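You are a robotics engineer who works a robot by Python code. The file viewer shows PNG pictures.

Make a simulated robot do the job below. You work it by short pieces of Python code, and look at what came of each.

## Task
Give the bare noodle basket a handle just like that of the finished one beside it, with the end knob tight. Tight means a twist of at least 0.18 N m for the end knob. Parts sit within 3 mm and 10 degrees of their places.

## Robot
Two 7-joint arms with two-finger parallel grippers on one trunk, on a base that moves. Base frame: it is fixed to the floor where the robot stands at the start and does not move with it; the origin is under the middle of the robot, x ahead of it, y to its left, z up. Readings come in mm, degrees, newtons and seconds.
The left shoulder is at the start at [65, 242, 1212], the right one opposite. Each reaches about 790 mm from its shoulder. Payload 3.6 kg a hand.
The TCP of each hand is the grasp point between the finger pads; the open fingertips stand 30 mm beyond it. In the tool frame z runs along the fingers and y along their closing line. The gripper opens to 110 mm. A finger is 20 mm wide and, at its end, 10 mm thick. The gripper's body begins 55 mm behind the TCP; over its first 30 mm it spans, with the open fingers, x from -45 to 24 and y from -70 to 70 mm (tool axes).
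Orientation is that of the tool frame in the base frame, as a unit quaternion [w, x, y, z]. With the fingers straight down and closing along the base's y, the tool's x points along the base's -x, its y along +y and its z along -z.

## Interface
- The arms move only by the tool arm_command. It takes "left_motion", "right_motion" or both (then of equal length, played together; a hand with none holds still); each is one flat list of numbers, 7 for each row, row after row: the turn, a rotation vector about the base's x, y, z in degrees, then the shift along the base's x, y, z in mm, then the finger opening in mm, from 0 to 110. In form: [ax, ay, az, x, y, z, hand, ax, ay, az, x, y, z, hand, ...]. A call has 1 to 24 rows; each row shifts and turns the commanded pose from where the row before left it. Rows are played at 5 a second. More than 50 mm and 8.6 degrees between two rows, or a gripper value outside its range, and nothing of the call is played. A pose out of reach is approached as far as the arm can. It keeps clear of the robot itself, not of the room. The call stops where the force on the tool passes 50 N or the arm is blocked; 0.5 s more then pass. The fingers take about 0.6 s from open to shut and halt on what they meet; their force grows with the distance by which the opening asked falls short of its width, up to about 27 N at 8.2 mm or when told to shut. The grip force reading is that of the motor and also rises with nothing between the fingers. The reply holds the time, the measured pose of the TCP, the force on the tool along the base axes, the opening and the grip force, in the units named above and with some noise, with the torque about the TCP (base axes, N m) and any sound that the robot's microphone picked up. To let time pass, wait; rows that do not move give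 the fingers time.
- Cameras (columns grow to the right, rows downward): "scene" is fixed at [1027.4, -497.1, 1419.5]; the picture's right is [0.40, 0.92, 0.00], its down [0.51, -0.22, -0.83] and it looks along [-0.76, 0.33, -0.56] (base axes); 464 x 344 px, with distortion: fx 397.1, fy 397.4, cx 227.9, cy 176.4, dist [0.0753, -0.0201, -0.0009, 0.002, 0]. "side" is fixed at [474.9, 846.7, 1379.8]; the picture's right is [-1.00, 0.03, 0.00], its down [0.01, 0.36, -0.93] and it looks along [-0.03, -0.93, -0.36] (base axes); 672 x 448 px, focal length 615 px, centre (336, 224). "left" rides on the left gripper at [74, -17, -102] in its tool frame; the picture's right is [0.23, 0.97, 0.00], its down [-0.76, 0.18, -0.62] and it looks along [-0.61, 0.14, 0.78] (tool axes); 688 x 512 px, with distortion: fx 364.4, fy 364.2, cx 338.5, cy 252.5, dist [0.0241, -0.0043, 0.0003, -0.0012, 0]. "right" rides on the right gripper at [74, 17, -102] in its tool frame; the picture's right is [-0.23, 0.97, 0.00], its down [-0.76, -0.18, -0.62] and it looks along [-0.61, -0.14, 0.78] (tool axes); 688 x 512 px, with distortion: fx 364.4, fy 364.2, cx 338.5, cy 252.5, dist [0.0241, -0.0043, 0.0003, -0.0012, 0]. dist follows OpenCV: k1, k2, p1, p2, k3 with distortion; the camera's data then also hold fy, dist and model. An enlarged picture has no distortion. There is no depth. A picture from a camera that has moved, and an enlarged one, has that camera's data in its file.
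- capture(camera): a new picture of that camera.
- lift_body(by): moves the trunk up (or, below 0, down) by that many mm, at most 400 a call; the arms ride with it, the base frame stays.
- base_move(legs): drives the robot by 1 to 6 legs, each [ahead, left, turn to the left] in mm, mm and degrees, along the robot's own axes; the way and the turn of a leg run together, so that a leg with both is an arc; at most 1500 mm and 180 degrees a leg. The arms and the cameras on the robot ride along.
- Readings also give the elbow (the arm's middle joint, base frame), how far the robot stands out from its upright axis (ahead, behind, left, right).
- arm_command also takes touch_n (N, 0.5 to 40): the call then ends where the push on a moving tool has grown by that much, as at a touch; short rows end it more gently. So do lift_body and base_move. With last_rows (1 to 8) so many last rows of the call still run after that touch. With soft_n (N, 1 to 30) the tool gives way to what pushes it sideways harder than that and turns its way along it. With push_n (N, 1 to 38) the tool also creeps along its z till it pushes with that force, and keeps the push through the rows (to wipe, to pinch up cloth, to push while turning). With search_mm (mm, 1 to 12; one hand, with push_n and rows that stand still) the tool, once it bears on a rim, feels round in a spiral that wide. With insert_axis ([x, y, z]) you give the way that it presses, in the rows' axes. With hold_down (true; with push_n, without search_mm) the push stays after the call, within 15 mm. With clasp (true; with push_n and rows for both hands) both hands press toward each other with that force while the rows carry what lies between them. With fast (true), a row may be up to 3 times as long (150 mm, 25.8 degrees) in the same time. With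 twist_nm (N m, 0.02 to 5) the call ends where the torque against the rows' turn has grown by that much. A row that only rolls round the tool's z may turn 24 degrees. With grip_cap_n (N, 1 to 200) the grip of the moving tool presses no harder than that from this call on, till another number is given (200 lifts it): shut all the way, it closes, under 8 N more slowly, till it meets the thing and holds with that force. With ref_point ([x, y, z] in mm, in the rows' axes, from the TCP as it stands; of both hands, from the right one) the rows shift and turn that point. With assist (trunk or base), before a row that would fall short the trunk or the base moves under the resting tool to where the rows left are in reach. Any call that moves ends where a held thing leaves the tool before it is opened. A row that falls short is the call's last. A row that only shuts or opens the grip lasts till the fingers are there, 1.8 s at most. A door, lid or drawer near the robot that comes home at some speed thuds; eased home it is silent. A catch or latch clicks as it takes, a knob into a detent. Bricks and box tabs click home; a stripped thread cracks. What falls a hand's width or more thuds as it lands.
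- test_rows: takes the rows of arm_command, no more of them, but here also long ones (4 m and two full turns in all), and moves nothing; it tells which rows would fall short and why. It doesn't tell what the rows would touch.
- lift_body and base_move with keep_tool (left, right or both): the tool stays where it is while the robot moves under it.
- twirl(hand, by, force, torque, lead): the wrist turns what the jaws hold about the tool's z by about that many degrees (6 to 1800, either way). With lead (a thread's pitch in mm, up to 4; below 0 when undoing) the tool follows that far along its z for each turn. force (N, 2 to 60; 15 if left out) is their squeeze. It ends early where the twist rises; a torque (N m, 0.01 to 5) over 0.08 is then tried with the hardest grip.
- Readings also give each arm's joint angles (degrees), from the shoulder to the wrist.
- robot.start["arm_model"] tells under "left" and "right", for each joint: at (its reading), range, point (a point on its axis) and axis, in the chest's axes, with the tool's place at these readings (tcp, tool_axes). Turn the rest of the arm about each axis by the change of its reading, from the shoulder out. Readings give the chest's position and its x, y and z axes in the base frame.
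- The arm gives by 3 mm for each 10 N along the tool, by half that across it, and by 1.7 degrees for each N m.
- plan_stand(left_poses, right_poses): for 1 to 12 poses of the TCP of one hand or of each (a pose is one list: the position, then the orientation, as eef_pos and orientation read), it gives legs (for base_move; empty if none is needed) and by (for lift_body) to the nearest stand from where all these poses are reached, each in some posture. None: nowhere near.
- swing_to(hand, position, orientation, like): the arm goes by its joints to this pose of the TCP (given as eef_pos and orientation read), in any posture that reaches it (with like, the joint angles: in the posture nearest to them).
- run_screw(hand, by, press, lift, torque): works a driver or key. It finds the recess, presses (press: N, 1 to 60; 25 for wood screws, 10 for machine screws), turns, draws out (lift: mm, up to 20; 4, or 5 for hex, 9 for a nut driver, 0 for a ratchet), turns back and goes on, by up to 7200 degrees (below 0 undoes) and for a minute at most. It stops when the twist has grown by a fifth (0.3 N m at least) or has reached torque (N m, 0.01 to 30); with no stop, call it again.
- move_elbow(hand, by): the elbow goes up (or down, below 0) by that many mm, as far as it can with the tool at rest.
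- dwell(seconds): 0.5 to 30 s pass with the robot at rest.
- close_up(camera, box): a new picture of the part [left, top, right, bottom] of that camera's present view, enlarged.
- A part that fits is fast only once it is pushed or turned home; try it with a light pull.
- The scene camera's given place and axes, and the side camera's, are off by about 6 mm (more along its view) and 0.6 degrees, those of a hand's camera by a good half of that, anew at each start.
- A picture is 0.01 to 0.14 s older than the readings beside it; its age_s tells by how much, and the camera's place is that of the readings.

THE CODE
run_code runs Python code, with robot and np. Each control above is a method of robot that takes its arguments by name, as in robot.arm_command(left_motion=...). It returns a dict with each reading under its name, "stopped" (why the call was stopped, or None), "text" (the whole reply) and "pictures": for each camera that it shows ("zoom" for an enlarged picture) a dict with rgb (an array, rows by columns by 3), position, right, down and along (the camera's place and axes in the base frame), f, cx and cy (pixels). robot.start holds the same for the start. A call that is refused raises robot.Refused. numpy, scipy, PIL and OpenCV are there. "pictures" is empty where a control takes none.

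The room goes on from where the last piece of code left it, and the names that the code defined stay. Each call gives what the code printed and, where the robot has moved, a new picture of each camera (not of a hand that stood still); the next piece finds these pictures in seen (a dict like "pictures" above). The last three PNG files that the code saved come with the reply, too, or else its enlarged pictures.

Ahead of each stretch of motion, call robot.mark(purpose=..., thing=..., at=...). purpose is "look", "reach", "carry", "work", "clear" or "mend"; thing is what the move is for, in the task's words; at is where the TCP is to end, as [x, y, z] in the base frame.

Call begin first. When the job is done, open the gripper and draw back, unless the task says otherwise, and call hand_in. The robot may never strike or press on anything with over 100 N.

Request:
begin()

```text
The code runs in /workdir/runs/start0.
time_s: 0.0
left_eef_pos: [345.8, -54.3, 1204.8]
left_orientation: [0.0, 0.0, 1.0, 0.0]
left_contact_force: [0.1, 0.4, -0.4]
left_moment: [-0.01, -0.02, -0.05]
left_opening: 110.0
left_grasp_force: 0.1
left_joint angles: [134.3, 4.1, -94.0, 95.8, 159.3, -103.6, 121.5]
left_elbow: [314.7, 236.9, 1395.8]
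right_eef_pos: [368.3, -445.9, 1143.9]
right_orientation: [0.0, -0.001, 1.0, -0.001]
right_contact_force: [0.0, 0.2, 0.0]
right_moment: [-0.01, -0.01, -0.01]
right_opening: 110.0
right_grasp_force: 0.0
right_joint angles: [78.9, 82.9, -46.6, 111.7, 161.0, -151.8, 92.8]
right_elbow: [124.5, -548.2, 1211.8]
trunk travel left (down, up): [-327.0, 436.0]
robot x, y, heading: [0.1, -1.8, 0.0]
stands out: [418.0, 270.0, 304.0, 615.0]
chest position: [45.6, -0.5, 1213.6]
chest axes: [[0.9922, 0.0, -0.1246], [0.0, 1.0, 0.0002], [0.1246, -0.0002, 0.9922]]
at 0 s; pictures: scene, right, left, side
```

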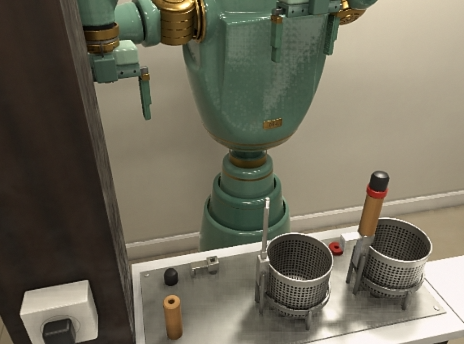

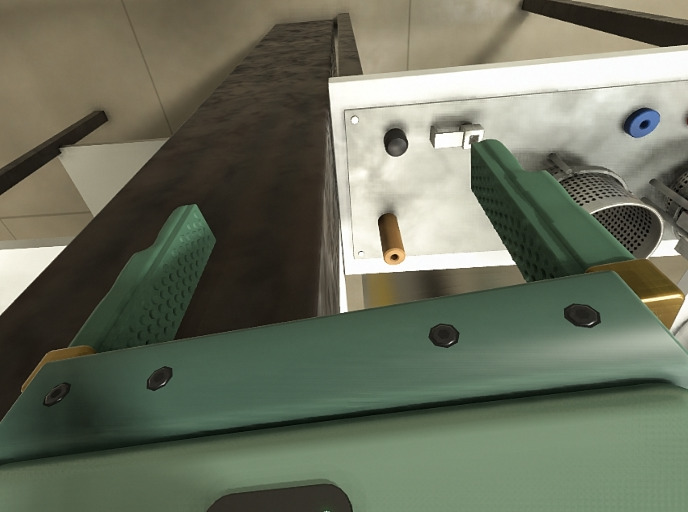

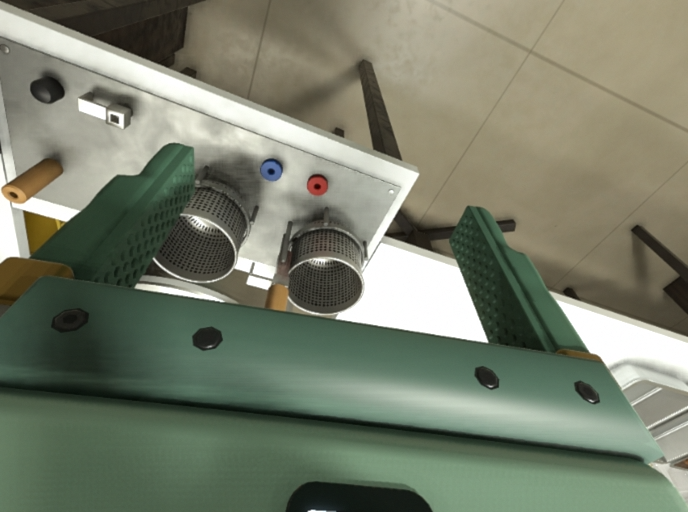

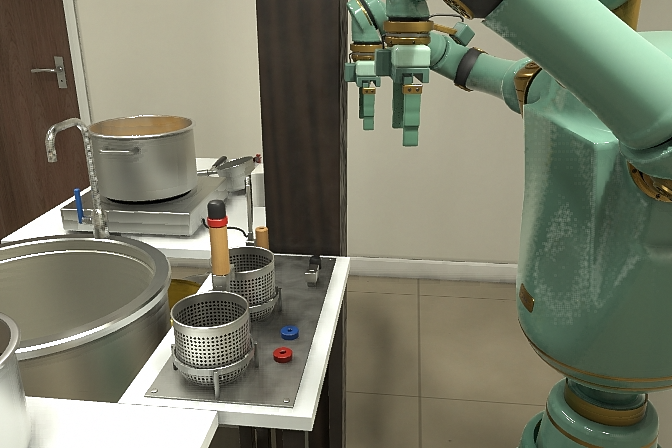

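```python
print(robot.start.keys())
for k,v in robot.start.items():
    if k not in ('pictures','text'): print(k, v)
for k,p in robot.start['pictures'].items():
    print(k,{a:b for a,b in p.items() if a!='rgb'})
r=robot.close_up(camera='scene', box=[330,160,450,310])
r2=robot.close_up(camera='scene', box=[240,185,350,335])
r3=robot.close_up(camera='scene', box=[140,245,240,344])
```

```text
dict_keys(['stopped', 'text', 'time_s', 'left_eef_pos', 'left_orientation', 'left_contact_force', 'left_moment', 'left_opening', 'left_grasp_force', 'left_joint angles', 'left_elbow', 'right_eef_pos', 'right_orientation', 'right_contact_force', 'right_moment', 'right_opening', 'right_grasp_force', 'right_joint angles', 'right_elbow', 'trunk travel left (down, up)', 'robot x, y, heading', 'stands out', 'chest position', 'chest axes', 'pictures', 'arm_model'])
stopped None
time_s 0.0
left_eef_pos [345.8, -54.3, 1204.8]
left_orientation [0.0, 0.0, 1.0, 0.0]
left_contact_force [0.1, 0.4, -0.4]
left_moment [-0.01, -0.02, -0.05]
left_opening 110.0
left_grasp_force 0.1
left_joint angles [134.3, 4.1, -94.0, 95.8, 159.3, -103.6, 121.5]
left_elbow [314.7, 236.9, 1395.8]
right_eef_pos [368.3, -445.9, 1143.9]
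right_orientation [0.0, -0.001, 1.0, -0.001]
right_contact_force [0.0, 0.2, 0.0]
right_moment [-0.01, -0.01, -0.01]
right_opening 110.0
right_grasp_force 0.0
right_joint angles [78.9, 82.9, -46.6, 111.7, 161.0, -151.8, 92.8]
right_elbow [124.5, -548.2, 1211.8]
trunk travel left (down, up) [-327.0, 436.0]
robot x, y, heading [0.1, -1.8, 0.0]
stands out [418.0, 270.0, 304.0, 615.0]
chest position [45.6, -0.5, 1213.6]
chest axes [[0.9922, 0.0, -0.1246], [0.0, 1.0, 0.0002], [0.1246, -0.0002, 0.9922]]
arm_model {'left': {'at': [134.28, 4.06, -94.02, 95.79, 159.31, -103.62, 121.45], 'range': [[-66.0, 170.0], [-23.0, 147.0], [-147.0, 147.0], [2.0, 144.0], [-164.0, 164.0], [-164.0, 164.0], [-172.0, 172.0]], 'point': [[19.4, 174.0, 0.2], [19.5, 242.0, 0.2], [86.3, 248.6, 65.4], [245.1, 235.1, 217.5], [268.5, 142.4, 231.2], [273.8, -52.9, 217.3], [280.7, -52.9, 162.7]], 'axis': [[0.0, -1.0, 0.0002], [-0.6985, 0.0002, 0.7156], [-0.7138, -0.071, -0.6967], [0.6932, 0.0698, -0.7173], [-0.027, 0.9971, 0.0709], [-0.7955, 0.4513, 0.4044], [-0.1243, -0.0001, 0.9922]], 'slides': [False, False, False, False, False, False, False], 'tcp': [297.5, -52.9, 28.8], 'tool_axes': [[-0.9922, -0.0007, -0.1243], [-0.0007, 1.0, 0.0], [0.1243, 0.0001, -0.9922]]}, 'right': {'at': [78.86, 82.92, -46.59, 111.69, 160.96, -151.85, 92.85], 'range': [[-66.0, 170.0], [-23.0, 147.0], [-147.0, 147.0], [2.0, 144.0], [-164.0, 164.0], [-164.0, 164.0], [-172.0, 172.0]], 'point': [[19.4, -173.4, 0.3], [19.4, -241.4, 0.3], [30.8, -334.3, -1.9], [81.7, -548.4, 8.5], [161.8, -532.9, 60.3], [305.9, -444.7, 159.4], [312.8, -444.8, 104.8]], 'axis': [[0.0, -1.0, 0.0002], [-0.1928, -0.0002, -0.9812], [0.1209, -0.9924, -0.0235], [-0.529, -0.0845, 0.8444], [0.7358, 0.4501, 0.506], [0.9205, 0.0431, -0.3883], [0.1249, -0.0017, -0.9922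]], 'slides': [False, False, False, False, False, False, False], 'tcp': [329.6, -445.0, -29.1], 'tool_axes': [[-0.9922, -0.0011, -0.1249], [-0.0009, 1.0, -0.0018], [0.1249, -0.0017, -0.9922]]}}
scene {'position': array([1027.4, -497.1, 1419.5]), 'right': array([0.398 , 0.9174, 0.    ]), 'down': array([ 0.5097, -0.2211, -0.8315]), 'along': array([-0.7628,  0.3309, -0.5555]), 'f': 397.1, 'cx': 227.9, 'cy': 176.4, 'fy': 397.4, 'dist': array([ 0.0753, -0.0201, -0.0009,  0.002 ,  0.    ]), 'model': 'radial', 'age_s': 0.04}
right {'position': array([ 295.1, -427.2, 1244.7]), 'right': array([ 0.2268,  0.9739, -0.0024]), 'down': array([ 0.7627, -0.1761,  0.6224]), 'along': array([ 0.6057, -0.1431, -0.7827]), 'f': 364.4, 'cx': 338.5, 'cy': 252.5, 'fy': 364.2, 'dist': array([ 0.0241, -0.0043,  0.0003, -0.0012,  0.    ]), 'model': 'radial', 'age_s': 0.028}
left {'position': array([ 270.1,  -70.8, 1307.4]), 'right': array([-2.277e-01,  9.737e-01,  7.000e-04]), 'down': array([0.7619, 0.1778, 0.6227]), 'along': array([ 0.6062,  0.1423, -0.7824]), 'f': 364.4, 'cx': 338.5, 'cy': 252.5, 'fy': 364.2, 'dist': array([ 0.0241, -0.0043,  0.0003, -0.0012,  0.    ]), 'model': 'radial', 'age_s': 0.043}
side {'position': array([ 474.9,  846.7, 1379.8]), 'right': array([-0.9995,  0.0306,  0.    ]), 'down': array([ 0.011 ,  0.359 , -0.9333]), 'along': array([-0.0286, -0.9328, -0.3592]), 'f': 615.4, 'cx': 336.0, 'cy': 224.0, 'age_s': 0.023}
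at 0 s; pictures: 002_zoom.png, 003_zoom.png, 004_zoom.png
```

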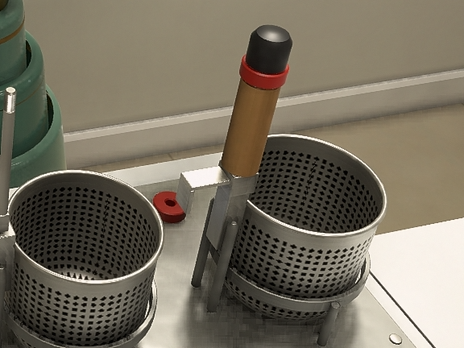

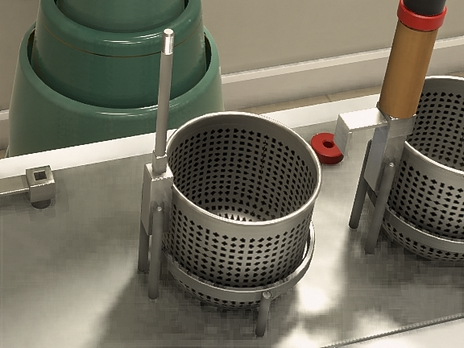

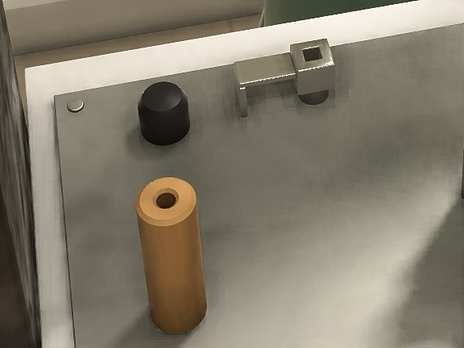

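```python
Z={}
def cu(name,cam,box):
    r=robot.close_up(camera=cam, box=box)
    Z[name]=r['pictures']['zoom']
    print(name,{a:b for a,b in Z[name].items() if a!='rgb'}, Z[name]['rgb'].shape)
    return Z[name]
cu('side_a','side',[160,165,340,405])
cu('side_b','side',[190,165,290,305])
cu('side_c','side',[255,235,355,375])
```

```text
side_a {'position': array([ 474.9,  846.7, 1379.8]), 'right': array([-0.9995,  0.0306,  0.    ]), 'down': array([ 0.011 ,  0.359 , -0.9333]), 'along': array([-0.0286, -0.9328, -0.3592]), 'f': 1148.8, 'cx': 496.5, 'cy': 110.1, 'age_s': 0.023} (448, 672, 3)
side_b {'position': array([ 474.9,  846.7, 1379.8]), 'right': array([-0.9995,  0.0306,  0.    ]), 'down': array([ 0.011 ,  0.359 , -0.9333]), 'along': array([-0.0286, -0.9328, -0.3592]), 'f': 1969.4, 'cx': 643.2, 'cy': 188.8, 'age_s': 0.023} (448, 672, 3)
side_c {'position': array([ 474.9,  846.7, 1379.8]), 'right': array([-0.9995,  0.0306,  0.    ]), 'down': array([ 0.011 ,  0.359 , -0.9333]), 'along': array([-0.0286, -0.9328, -0.3592]), 'f': 1969.4, 'cx': 435.2, 'cy': -35.2, 'age_s': 0.023} (448, 672, 3)
at 0 s; pictures: 005_zoom.png, 006_zoom.png, 007_zoom.png
```

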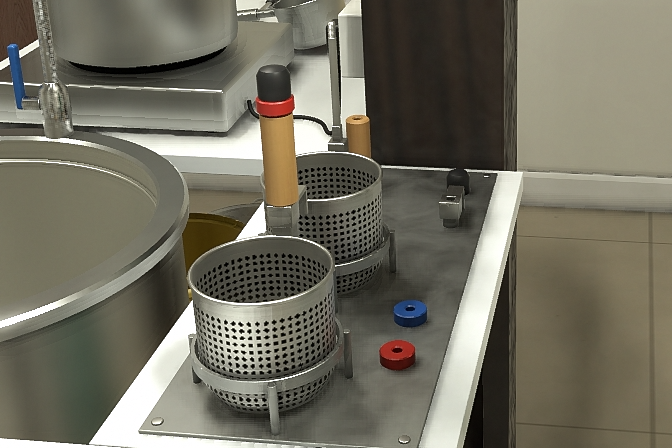

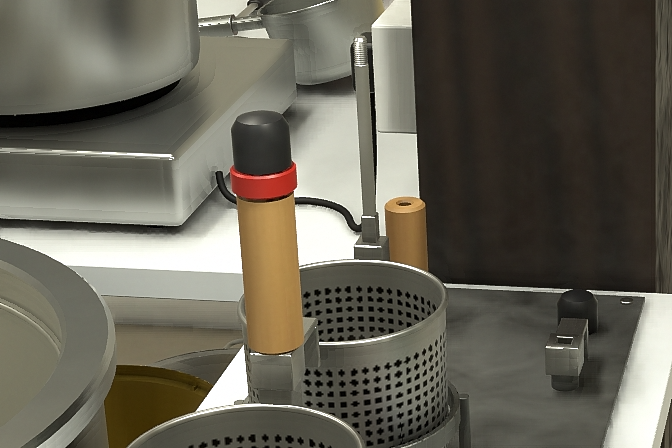

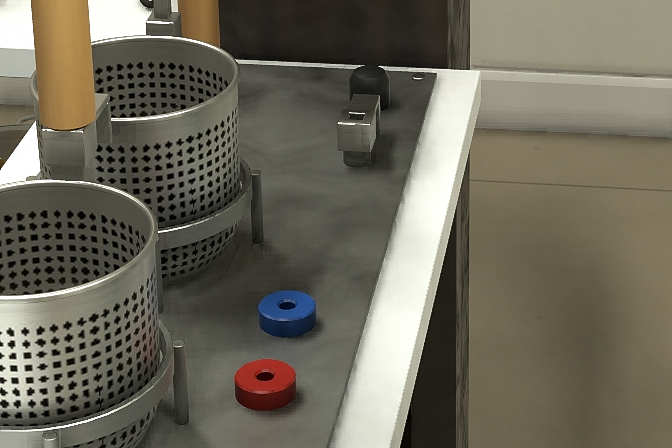

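```python
cu('r_a','right',[360,100,500,205])
cu('l_a','left',[15,55,145,150])
cu('l_b','left',[225,140,385,320])
```

```text
r_a {'position': array([ 295.1, -427.2, 1244.7]), 'right': array([ 0.2268,  0.9739, -0.0024]), 'down': array([ 0.7627, -0.1761,  0.6224]), 'along': array([ 0.6057, -0.1431, -0.7827]), 'f': 1775.0, 'cx': -100.6, 'cy': 740.2, 'age_s': 0.028} (510, 688, 3)
l_a {'position': array([ 270.1,  -70.8, 1307.4]), 'right': array([-2.277e-01,  9.737e-01,  7.000e-04]), 'down': array([0.7619, 0.1778, 0.6227]), 'along': array([ 0.6062,  0.1423, -0.7824]), 'f': 1969.0, 'cx': 1715.9, 'cy': 1054.0, 'age_s': 0.043} (510, 688, 3)
l_b {'position': array([ 270.1,  -70.8, 1307.4]), 'right': array([-2.277e-01,  9.737e-01,  7.000e-04]), 'down': array([0.7619, 0.1778, 0.6227]), 'along': array([ 0.6062,  0.1423, -0.7824]), 'f': 1032.6, 'cx': 438.3, 'cy': 318.3, 'age_s': 0.043} (510, 688, 3)
at 0 s; pictures: 008_zoom.png, 009_zoom.png, 010_zoom.png
```

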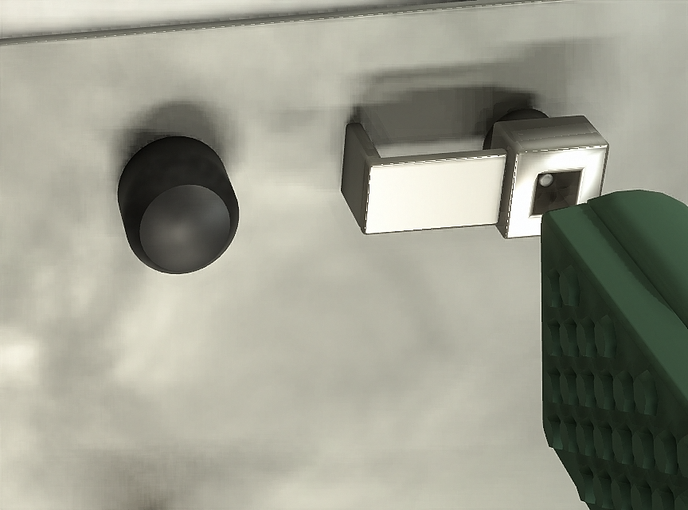

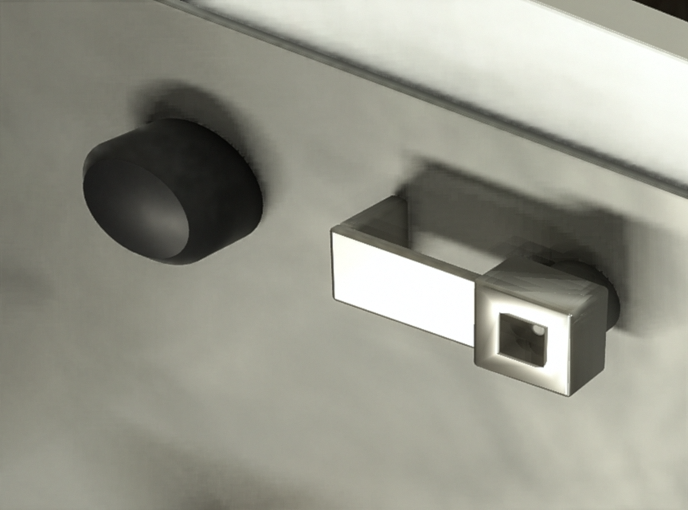

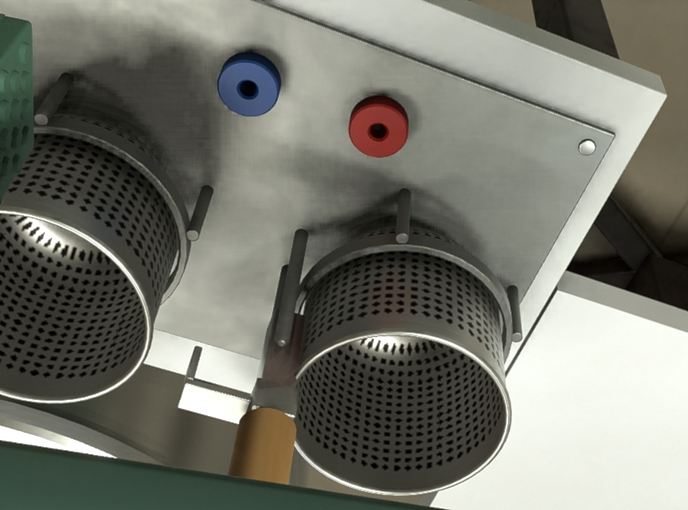

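```python
cu('sc_rod','scene',[228,192,305,270])
cu('sc_fin','scene',[335,165,412,250])
cu('sc_finhook','scene',[325,215,402,300])
```

```text
sc_rod {'position': array([1027.4, -497.1, 1419.5]), 'right': array([0.398 , 0.9174, 0.    ]), 'down': array([ 0.5097, -0.2211, -0.8315]), 'along': array([-0.7628,  0.3309, -0.5555]), 'f': 1780.5, 'cx': 59.5, 'cy': -69.9, 'age_s': 0.04} (348, 464, 3)
sc_fin {'position': array([1027.4, -497.1, 1419.5]), 'right': array([0.398 , 0.9174, 0.    ]), 'down': array([ 0.5097, -0.2211, -0.8315]), 'along': array([-0.7628,  0.3309, -0.5555]), 'f': 1640.7, 'cx': -360.9, 'cy': 46.5, 'age_s': 0.04} (348, 464, 3)
sc_finhook {'position': array([1027.4, -497.1, 1419.5]), 'right': array([0.398 , 0.9174, 0.    ]), 'down': array([ 0.5097, -0.2211, -0.8315]), 'along': array([-0.7628,  0.3309, -0.5555]), 'f': 1643.8, 'cx': -321.0, 'cy': -157.7, 'age_s': 0.04} (348, 464, 3)
at 0 s; pictures: 011_zoom.png, 012_zoom.png, 013_zoom.png
```

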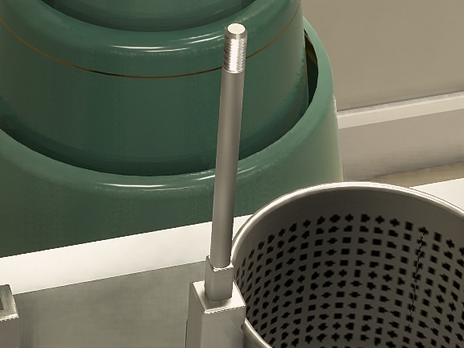

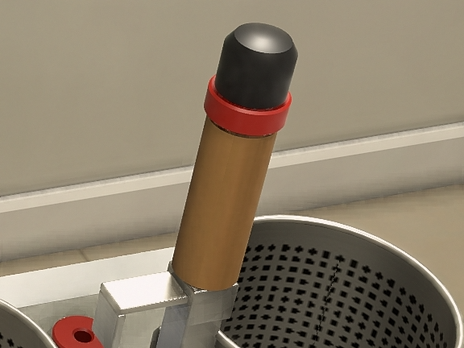

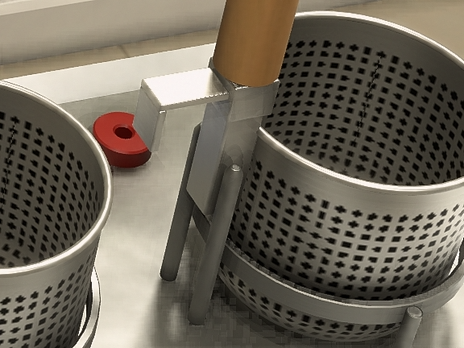

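```python
cu('sd_rod','side',[200,170,312,245])
cu('sd_fin','side',[170,225,282,300])
cu('sd_hook','side',[255,235,367,310])
```

```text
sd_rod {'position': array([ 474.9,  846.7, 1379.8]), 'right': array([-0.9995,  0.0306,  0.    ]), 'down': array([ 0.011 ,  0.359 , -0.9333]), 'along': array([-0.0286, -0.9328, -0.3592]), 'f': 3676.2, 'cx': 813.9, 'cy': 322.6, 'age_s': 0.023} (448, 672, 3)
sd_fin {'position': array([ 474.9,  846.7, 1379.8]), 'right': array([-0.9995,  0.0306,  0.    ]), 'down': array([ 0.011 ,  0.359 , -0.9333]), 'along': array([-0.0286, -0.9328, -0.3592]), 'f': 3676.2, 'cx': 993.1, 'cy': -6.0, 'age_s': 0.023} (448, 672, 3)
sd_hook {'position': array([ 474.9,  846.7, 1379.8]), 'right': array([-0.9995,  0.0306,  0.    ]), 'down': array([ 0.011 ,  0.359 , -0.9333]), 'along': array([-0.0286, -0.9328, -0.3592]), 'f': 3676.2, 'cx': 485.3, 'cy': -65.7, 'age_s': 0.023} (448, 672, 3)
at 0 s; pictures: 014_zoom.png, 015_zoom.png, 016_zoom.png
```

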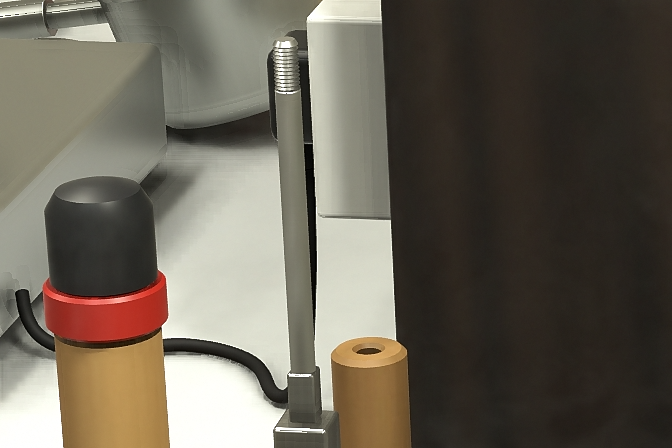

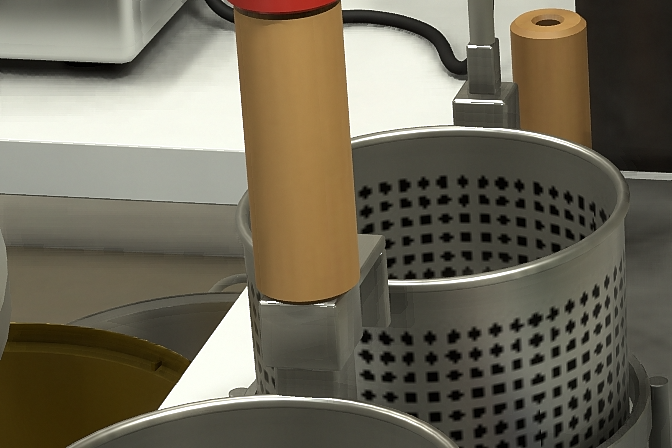

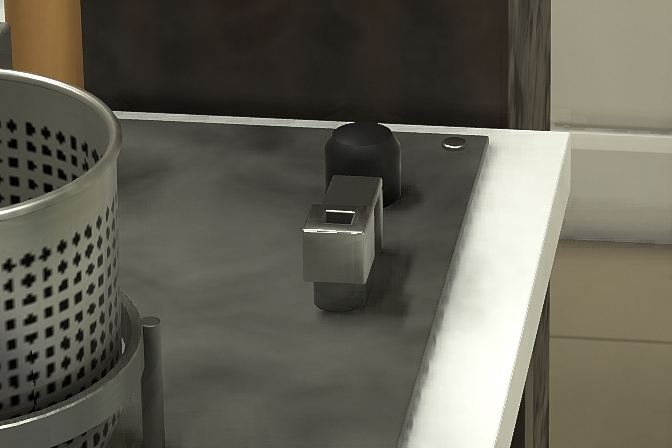

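```python
import cv2
from PIL import Image, ImageDraw
from scipy.spatial.transform import Rotation as Rot
from scipy.optimize import least_squares
Z['sc_a']=r['pictures']['zoom'];Z['sc_b']=r2['pictures']['zoom'];Z['sc_c']=r3['pictures']['zoom']
for k,p in robot.start['pictures'].items(): Z[k+'0']=p
def Rc(c):
    M=np.array([c['right'],c['down'],c['along']],float)
    U,S,Vt=np.linalg.svd(M); return U@Vt
def ray(c,u,v):
    if 'dist' in c and c['dist'] is not None:
        K=np.array([[c['f'],0,c['cx']],[0,c.get('fy',c['f']),c['cy']],[0,0,1]])
        x,y=cv2.undistortPoints(np.array([[[u,v]]],float),K,np.array(c['dist'],float))[0,0]
    else:
        x,y=(u-c['cx'])/c['f'],(v-c['cy'])/c['f']
    d=Rc(c).T@np.array([x,y,1.]); return np.array(c['position'],float), d/np.linalg.norm(d)
def proj(c,P):
    q=(np.atleast_2d(P)-np.array(c['position']))@Rc(c).T
    x,y=q[:,0]/q[:,2],q[:,1]/q[:,2]
    if 'dist' in c and c['dist'] is not None:
        k1,k2,p1,p2,k3=c['dist']; r2=x*x+y*y; s=1+k1*r2+k2*r2**2+k3*r2**3
        x,y=x*s+2*p1*x*y+p2*(r2+2*x*x), y*s+p1*(r2+2*y*y)+2*p2*x*y
    o=np.c_[c['f']*x+c['cx'],c.get('fy',c['f'])*y+c['cy']]
    return o[0] if np.ndim(P)==1 else o
def tri(obs):
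    A=np.zeros((3,3));b=np.zeros(3);rs=[]
    for c,u,v in obs:
        o,d=ray(Z[c] if isinstance(c,str) else c,u,v);M=np.eye(3)-np.outer(d,d);A+=M;b+=M@o;rs.append((o,M))
    P=np.linalg.solve(A,b); return P.round(1),[round(float(np.linalg.norm(M@(P-o))),1) for o,M in rs]
def onz(c,u,v,z):
    o,d=ray(Z[c] if isinstance(c,str) else c,u,v); return o+d*(z-o[2])/d[2]
print('rod',tri([('sc_rod',236,29),('sd_rod',286,41)]))
print('wood',tri([('sc_c',165,199),('sd_rod',369,349),('right0',394,257),('left0',12,193)]))
print('hook',tri([('sc_c',311,53),('sd_hook',339,217),('r_a',556,193),('l_a',523,339)]))
print('red',tri([('sc_finhook',123,132),('side_c',265,376),('l_b',378,130)]))
print('screw',tri([('sc_c',75,105),('sd_hook',454,143),('right0',354,120),('left0',4,49)]))
cu('r_b','right',[335,190,455,280])
cu('r_c','right',[568,90,688,180])
cu('l_c','left',[0,140,120,230])
```

```text
rod (array([ 604.4, -247.9, 1053.4]), [0.0, 0.0])
wood (array([ 597. , -419.7,  886.4]), [8.6, 4.1, 6.2, 4.3])
hook (array([ 489.1, -306.7,  833.6]), [8.7, 2.2, 6.1, 4.2])
red (array([537.5, -36.3, 812.3]), [5.5, 1.3, 5.4])
screw (array([ 445.6, -435.9,  804.2]), [10.0, 3.8, 8.1, 4.4])
r_b {'position': array([ 295.1, -427.2, 1244.7]), 'right': array([ 0.2268,  0.9739, -0.0024]), 'down': array([ 0.7627, -0.1761,  0.6224]), 'along': array([ 0.6057, -0.1431, -0.7827]), 'f': 2062.4, 'cx': 24.6, 'cy': 353.6, 'age_s': 0.028} (510, 688, 3)
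r_c {'position': array([ 295.1, -427.2, 1244.7]), 'right': array([ 0.2268,  0.9739, -0.0024]), 'down': array([ 0.7627, -0.1761,  0.6224]), 'along': array([ 0.6057, -0.1431, -0.7827]), 'f': 2075.4, 'cx': -1283.7, 'cy': 916.4, 'age_s': 0.028} (510, 688, 3)
l_c {'position': array([ 270.1,  -70.8, 1307.4]), 'right': array([-2.277e-01,  9.737e-01,  7.000e-04]), 'down': array([0.7619, 0.1778, 0.6227]), 'along': array([ 0.6062,  0.1423, -0.7824]), 'f': 2081.0, 'cx': 1907.5, 'cy': 636.0, 'age_s': 0.043} (510, 688, 3)
at 0 s; pictures: 017_zoom.png, 018_zoom.png, 019_zoom.png
```

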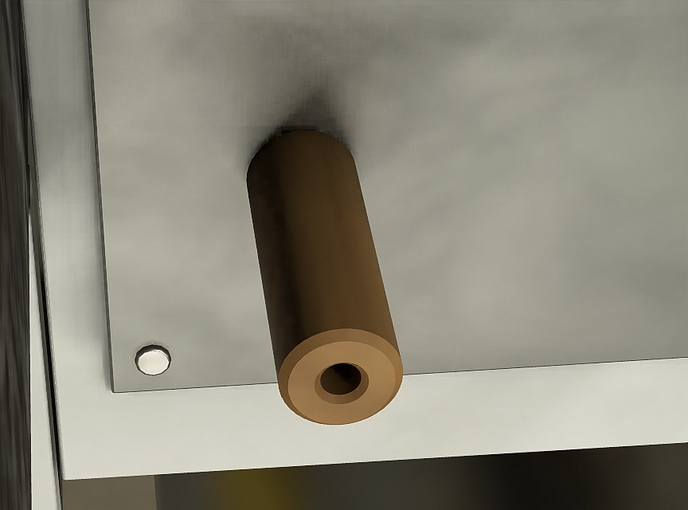

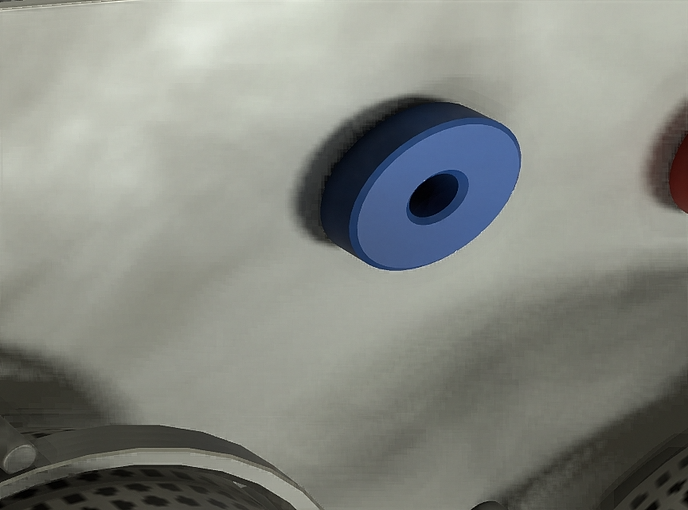

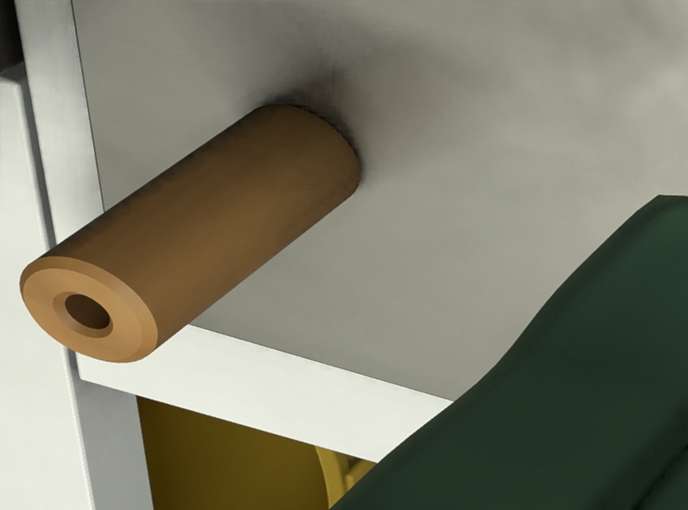

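```python
cu('sd_fing','side',[335,75,455,155])
cu('sd_near','side',[135,340,325,440])
cu('sc_far','scene',[384,262,464,332])
```

```text
sd_fing {'position': array([ 474.9,  846.7, 1379.8]), 'right': array([-0.9995,  0.0306,  0.    ]), 'down': array([ 0.011 ,  0.359 , -0.9333]), 'along': array([-0.0286, -0.9328, -0.3592]), 'f': 3446.4, 'cx': 5.6, 'cy': 834.4, 'age_s': 0.023} (448, 672, 3)
sd_near {'position': array([ 474.9,  846.7, 1379.8]), 'right': array([-0.9995,  0.0306,  0.    ]), 'down': array([ 0.011 ,  0.359 , -0.9333]), 'along': array([-0.0286, -0.9328, -0.3592]), 'f': 2176.7, 'cx': 710.9, 'cy': -344.3, 'age_s': 0.023} (448, 672, 3)
sc_far {'position': array([1027.4, -497.1, 1419.5]), 'right': array([0.398 , 0.9174, 0.    ]), 'down': array([ 0.5097, -0.2211, -0.8315]), 'along': array([-0.7628,  0.3309, -0.5555]), 'f': 2003.3, 'cx': -708.3, 'cy': -420.5, 'age_s': 0.04} (348, 464, 3)
at 0 s; pictures: 020_zoom.png, 021_zoom.png, 022_zoom.png
```

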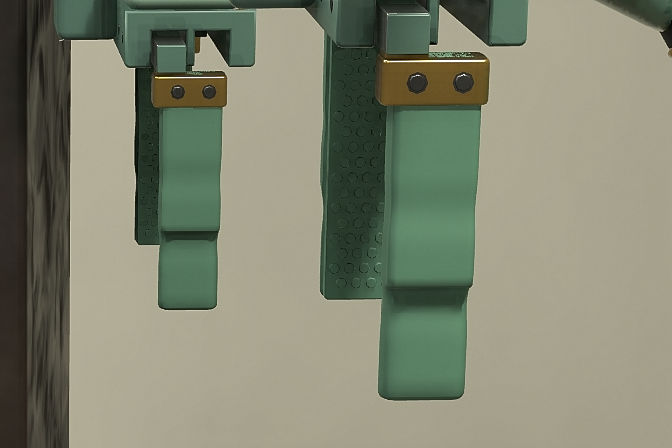

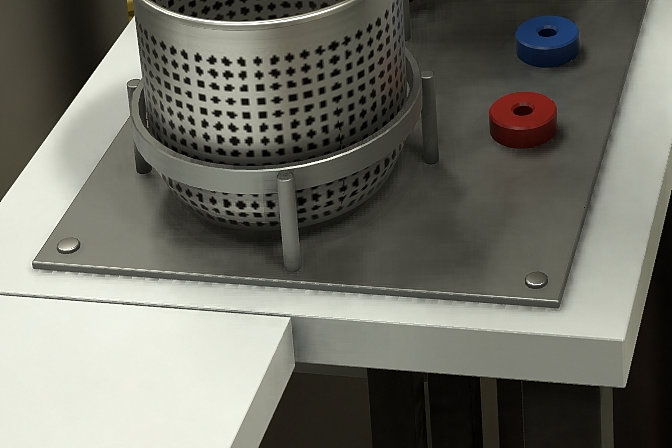

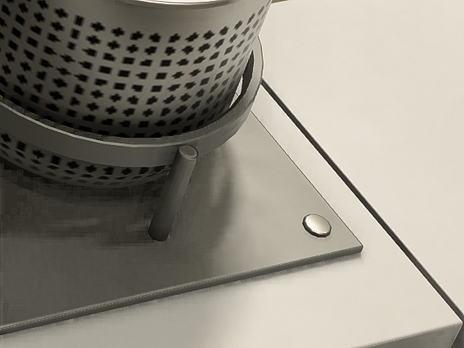

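```python
cu('sc_rf','scene',[85,45,185,130])
cu('sc_lf','scene',[255,0,355,75])
cu('r_d','right',[310,60,430,150])
```

```text
sc_rf {'position': array([1027.4, -497.1, 1419.5]), 'right': array([0.398 , 0.9174, 0.    ]), 'down': array([ 0.5097, -0.2211, -0.8315]), 'along': array([-0.7628,  0.3309, -0.5555]), 'f': 1640.7, 'cx': 612.8, 'cy': 537.5, 'age_s': 0.04} (348, 464, 3)
sc_lf {'position': array([1027.4, -497.1, 1419.5]), 'right': array([0.398 , 0.9174, 0.    ]), 'down': array([ 0.5097, -0.2211, -0.8315]), 'along': array([-0.7628,  0.3309, -0.5555]), 'f': 1865.8, 'cx': -124.8, 'cy': 816.7, 'age_s': 0.04} (348, 464, 3)
r_d {'position': array([ 295.1, -427.2, 1244.7]), 'right': array([ 0.2268,  0.9739, -0.0024]), 'down': array([ 0.7627, -0.1761,  0.6224]), 'along': array([ 0.6057, -0.1431, -0.7827]), 'f': 2082.9, 'cx': 164.1, 'cy': 1094.2, 'age_s': 0.028} (510, 688, 3)
at 0 s; pictures: 023_zoom.png, 024_zoom.png, 025_zoom.png
```

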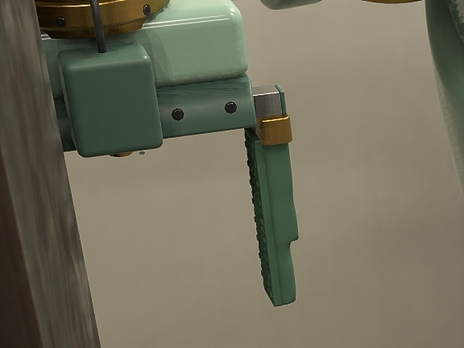

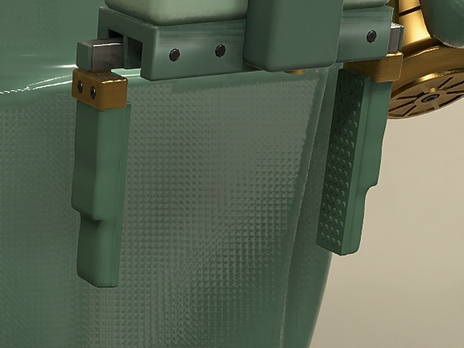

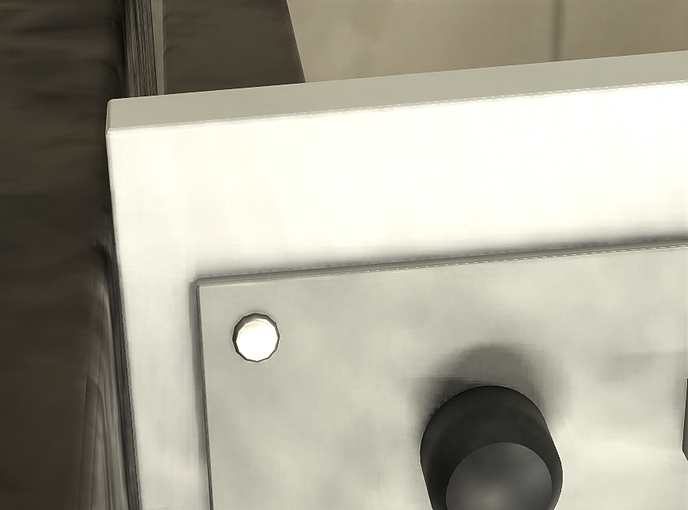

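```python
cu('r_f1','right',[130,180,250,270])
cu('r_f2','right',[440,120,560,210])
cu('l_d','left',[340,140,460,230])
```

```text
r_f1 {'position': array([ 295.1, -427.2, 1244.7]), 'right': array([ 0.2268,  0.9739, -0.0024]), 'down': array([ 0.7627, -0.1761,  0.6224]), 'along': array([ 0.6057, -0.1431, -0.7827]), 'f': 2067.9, 'cx': 1180.1, 'cy': 410.3, 'age_s': 0.028} (510, 688, 3)
r_f2 {'position': array([ 295.1, -427.2, 1244.7]), 'right': array([ 0.2268,  0.9739, -0.0024]), 'down': array([ 0.7627, -0.1761,  0.6224]), 'along': array([ 0.6057, -0.1431, -0.7827]), 'f': 2067.9, 'cx': -567.7, 'cy': 749.5, 'age_s': 0.028} (510, 688, 3)
l_d {'position': array([ 270.1,  -70.8, 1307.4]), 'right': array([-2.277e-01,  9.737e-01,  7.000e-04]), 'down': array([0.7619, 0.1778, 0.6227]), 'along': array([ 0.6062,  0.1423, -0.7824]), 'f': 2066.1, 'cx': -4.3, 'cy': 636.9, 'age_s': 0.043} (510, 688, 3)
at 0 s; pictures: 026_zoom.png, 027_zoom.png, 028_zoom.png
```

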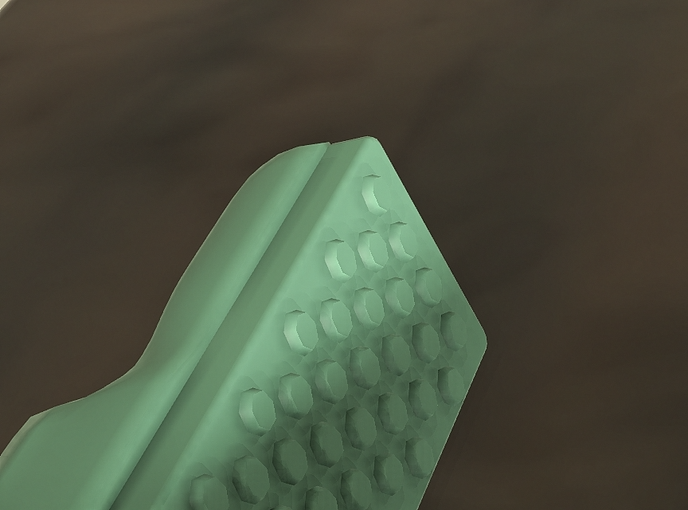

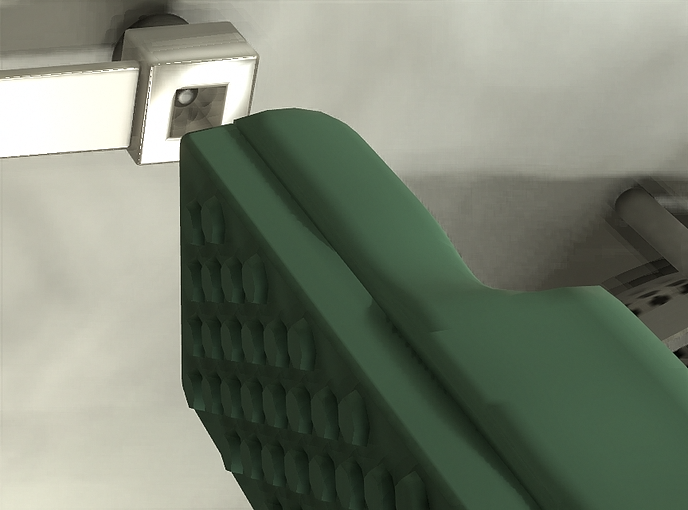

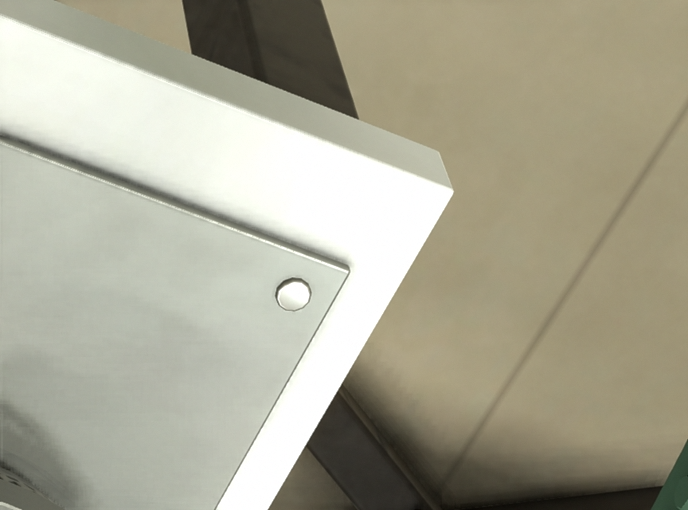

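```python
def camof(n):
    if n.startswith(('sc','scene')): return 'scene'
    if n.startswith(('sd','side')): return 'side'
    if n.startswith(('r_','right')): return 'right'
    return 'left'
OBS={
'rod':[('sc_rod',236,29),('sd_rod',286,41)],
'wood':[('sc_c',165.5,199),('sd_rod',369,349),('r_b',341.5,381),('l_c',83,313)],
'hook':[('sc_c',311.5,53),('sd_hook',339,217),('r_f2',196,111),('l_a',523,339)],
'red':[('sc_finhook',123,132),('sd_near',522.5,108),('l_b',378.5,130.5)],
'blue':[('sd_near',547,31),('r_c',437.5,197),('l_b',248,88)],
's1':[('sc_c',75,104.5),('sd_hook',454,143),('r_d',256,338)],
's2':[('sd_near',536.5,278),('l_d',293.5,295)],
's3':[('sd_near',68,243.5),('sc_far',317,224)],
'tc1':[('r_d',107,130),('sd_hook',571,132),('sc_c',25,68)],
'tc2':[('l_d',453,192),('sd_near',626,341)],
'pc1':[('r_d',200,285),('sd_hook',489,136),('sc_c',55,95)],
'pc2':[('l_d',349,270),('sd_near',559,301)],
'pc3':[('sd_near',33,263),('sc_far',362,246)],
'post1':[('sd_near',286.5,175),('l_b',517,337)],
'post2':[('sd_near',428,74),('l_b',402,238)],
'post3':[('sd_near',134,82),('sc_far',188,152)],
'hk1':[('r_a',370,166),('l_a',332,231),('sd_hook',382,177),('sc_c',234,62)],
}
TL=np.array([345.8,-54.3,1204.8]);TR=np.array([368.3,-445.9,1143.9])
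KN=[(TL+[0,65,-30],'sd_fing',421,399),(TL+[10,-55,-30],'sd_fing',322,299),(TR+[0,65,-30],'sd_fing',187,309),(TR+[10,-55,-30],'sd_fing',135,244),
(TL+[10,55,-30],'sc_lf',341,256),(TL+[-10,55,-30],'sc_lf',317,244),(TL+[10,-55,-30],'sc_lf',116,287),(TR+[10,55,-30],'sc_rf',276,307),
(TR+[-10,-55,-30],'r_f1',373,134),(TR+[10,-55,-30],'r_f1',489,343),(TR+[-10,55,-30],'r_f2',181,133),(TR+[10,55,-30],'r_f2',183,400)]
for P,n,u,v in KN: print(n,proj(Z[n],P).round(0),(u,v))
CAMS=['scene','side','right','left']
def corr(c,p):
    R0=Rc(c); d=dict(c); d['position']=np.array(c['position'])+R0.T@p[:3]
    R1=Rot.from_rotvec(np.radians(p[3:])).as_matrix()@R0
    d['right'],d['down'],d['along']=R1; return d
SIG={'scene':[4,4,8,.4,.4,.4],'side':[4,4,8,.4,.4,.4],'right':[2,2,4,.25,.25,.25],'left':[2,2,4,.25,.25,.25]}
def ba(OBS,KN):
    names=list(OBS)
    x0=np.r_[np.zeros(24),np.concatenate([tri(OBS[n])[0] for n in names])]
    def res(x):
        C={c:x[6*i:6*i+6] for i,c in enumerate(CAMS)}; o=[]
        for c in CAMS: o+=list(C[c]/SIG[c])
        cc={}
        def g(n):
            if n not in cc: cc[n]=corr(Z[n],C[camof(n)])
            return cc[n]
        for i,n in enumerate(names):
            P=x[24+3*i:27+3*i]
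            for k,u,v in OBS[n]:
                c=g(k); s=np.linalg.norm(P-c['position'])/c['f']
                o+=list((proj(c,P)-[u,v])*s/0.5)
        for P,k,u,v in KN:
            c=g(k); s=np.linalg.norm(P-c['position'])/c['f']
            o+=list((proj(c,P)-[u,v])*s/1.2)
        return np.array(o)
    s=least_squares(res,x0,loss='soft_l1')
    cov=np.linalg.inv(s.jac.T@s.jac); sd=np.sqrt(np.diag(cov))
    C={c:s.x[6*i:6*i+6] for i,c in enumerate(CAMS)}
    for c in CAMS: print(c,C[c].round(2))
    PT={n:s.x[24+3*i:27+3*i] for i,n in enumerate(names)}
    for i,n in enumerate(names): print(n,PT[n].round(1),sd[24+3*i:27+3*i].round(1))
    print(np.round(s.fun[24:],1))
    return C,PT
CC,PT=ba(OBS,KN)
```

```text
sd_fing [421. 391.] (421, 399)
sd_fing [325. 289.] (322, 299)
sd_fing [197. 298.] (187, 309)
sd_fing [146. 232.] (135, 244)
sc_lf [310. 246.] (341, 256)
sc_lf [284. 233.] (317, 244)
sc_lf [ 88. 277.] (116, 287)
sc_rf [236. 303.] (276, 307)
r_f1 [399. 134.] (373, 134)
r_f1 [514. 347.] (489, 343)
r_f2 [196. 145.] (181, 133)
r_f2 [197. 408.] (183, 400)
scene [ -3.9    0.53 -10.7   -0.09   0.72   0.34]
side [-1.75  1.33  6.82 -0.29 -0.21 -0.11]
right [ 1.2   0.41  0.06  0.01 -0.04 -0.23]
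left [-0.65 -0.25 -1.37 -0.04  0.02 -0.12]
rod [ 601.7 -258.3 1054.8] [1.  1.2 0.9]
wood [ 596.2 -424.2  888.2] [1.2 1.  1.3]
hook [ 487.1 -311.4  835.7] [1.1 0.9 1.4]
red [534.3 -42.3 814.8] [1.3 1.2 1.5]
blue [ 525.2 -112.8  814.8] [1.3 1.1 1.6]
s1 [ 443.9 -441.1  805.2] [1.1 1.1 1.6]
s2 [523.6  72.3 804.6] [1.4 1.6 1.7]
s3 [727.4  40.6 804.4] [1.7 1.7 1.7]
tc1 [ 398.4 -461.8  799.8] [1.1 1.2 1.7]
tc2 [486.6 106.2 798.2] [1.6 1.7 1.7]
pc1 [ 430.7 -450.1  803.9] [1.1 1.1 1.6]
pc2 [513.8  85.3 802.6] [1.5 1.6 1.7]
pc3 [740.2  50.5 801.9] [1.7 1.8 1.7]
post1 [627.6  58.9 849.2] [1.5 1.6 1.6]
post2 [575.5 -19.7 848.7] [1.4 1.4 1.5]
post3 [707.1 -16.9 849. ] [1.6 1.6 1.5]
hk1 [ 472.4 -353.   831.6] [1.1 0.9 1.4]
[ 0.1  0.2  0.1 -0.1 -0.3 -0.2  0.4  0.2 -0.3  0.5  0.4  0.1 -0.   0.6
  0.1 -0.2  0.6  0.  -0.2 -0.2 -0.1 -0.3  0.6  0.9 -0.5  1.2  0.9  0.2
 -0.1 -0.  -0.1  0.9  0.3  0.2  0.4 -0.1 -0.2  0.2  0.3  0.1 -0.1  0.3
  0.1 -0.   0.1  0.1  0.  -0.2 -0.3  0.1 -0.2 -0.2  0.4 -1.  -1.2 -0.3
 -0.1 -0.5 -0.6 -0.1  0.1 -0.1 -0.1  0.2  0.2  0.1  0.  -0.   0.   0.
 -0.1 -0.   0.  -0.1 -0.4 -0.2  0.2 -0.4 -0.2  0.1 -0.1 -0.1  0.2  0.1
 -0.1 -0.8 -0.8 -0.1  0.2  0.  -0.7  0.1 -0.6 -0.1  0.5 -0.1  0.8  0.
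  0.1  0.  -0.6 -0.2  1.9  0.  -0.9 -0.3  0.4 -0.2  0.6  0.1 -0.4  0.1
 -0.4 -0.1]
at 0 s; pictures: none, as the robot has not moved
```

```python
def Cn(n): return corr(Z[n],CC[camof(n)])
def T(*obs): return tri([(Cn(n),u,v) for n,u,v in obs])
def OZ(n,u,v,z): return onz(Cn(n),u,v,z).round(1)
def big(n,box,s=4,name=None,grid=20,pts=None):
    im=Image.fromarray(Z[n]['rgb'] if isinstance(n,str) else n['rgb']).crop(box); im=im.resize((im.width*s,im.height*s),Image.BICUBIC); d=ImageDraw.Draw(im)
    if grid:
        for x in range(-(-box[0]//grid)*grid,box[2],grid):
            X=(x-box[0]+.5)*s; d.line([X,0,X,8],fill='yellow'); d.text((X+2,8),str(x),fill='yellow')
            for y in range(-(-box[1]//grid)*grid,box[3],grid):
                Y=(y-box[1]+.5)*s; d.ellipse([X-1,Y-1,X+1,Y+1],fill='cyan')
        for y in range(-(-box[1]//grid)*grid,box[3],grid):
            Y=(y-box[1]+.5)*s; d.line([0,Y,8,Y],fill='yellow'); d.text((10,Y-5),str(y),fill='yellow')
    if pts is not None:
        for L in pts:
            L=(np.atleast_2d(L)-box[:2]+.5)*s
            if len(L)==1: d.ellipse([L[0,0]-2,L[0,1]-2,L[0,0]+2,L[0,1]+2],fill='magenta')
            else: d.line([tuple(p) for p in L],fill=(255,0,255),width=1)
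    im.save(name or f'v_{n}.png')
big('sc_rod',(160,220,290,348),6,grid=10)
big('sd_rod',(250,330,420,448),6,grid=10)
big('sd_fin',(420,10,560,150),6,grid=10)
```

```text
at 0 s; pictures: v_sc_rod.png, v_sd_rod.png, v_sd_fin.png
```

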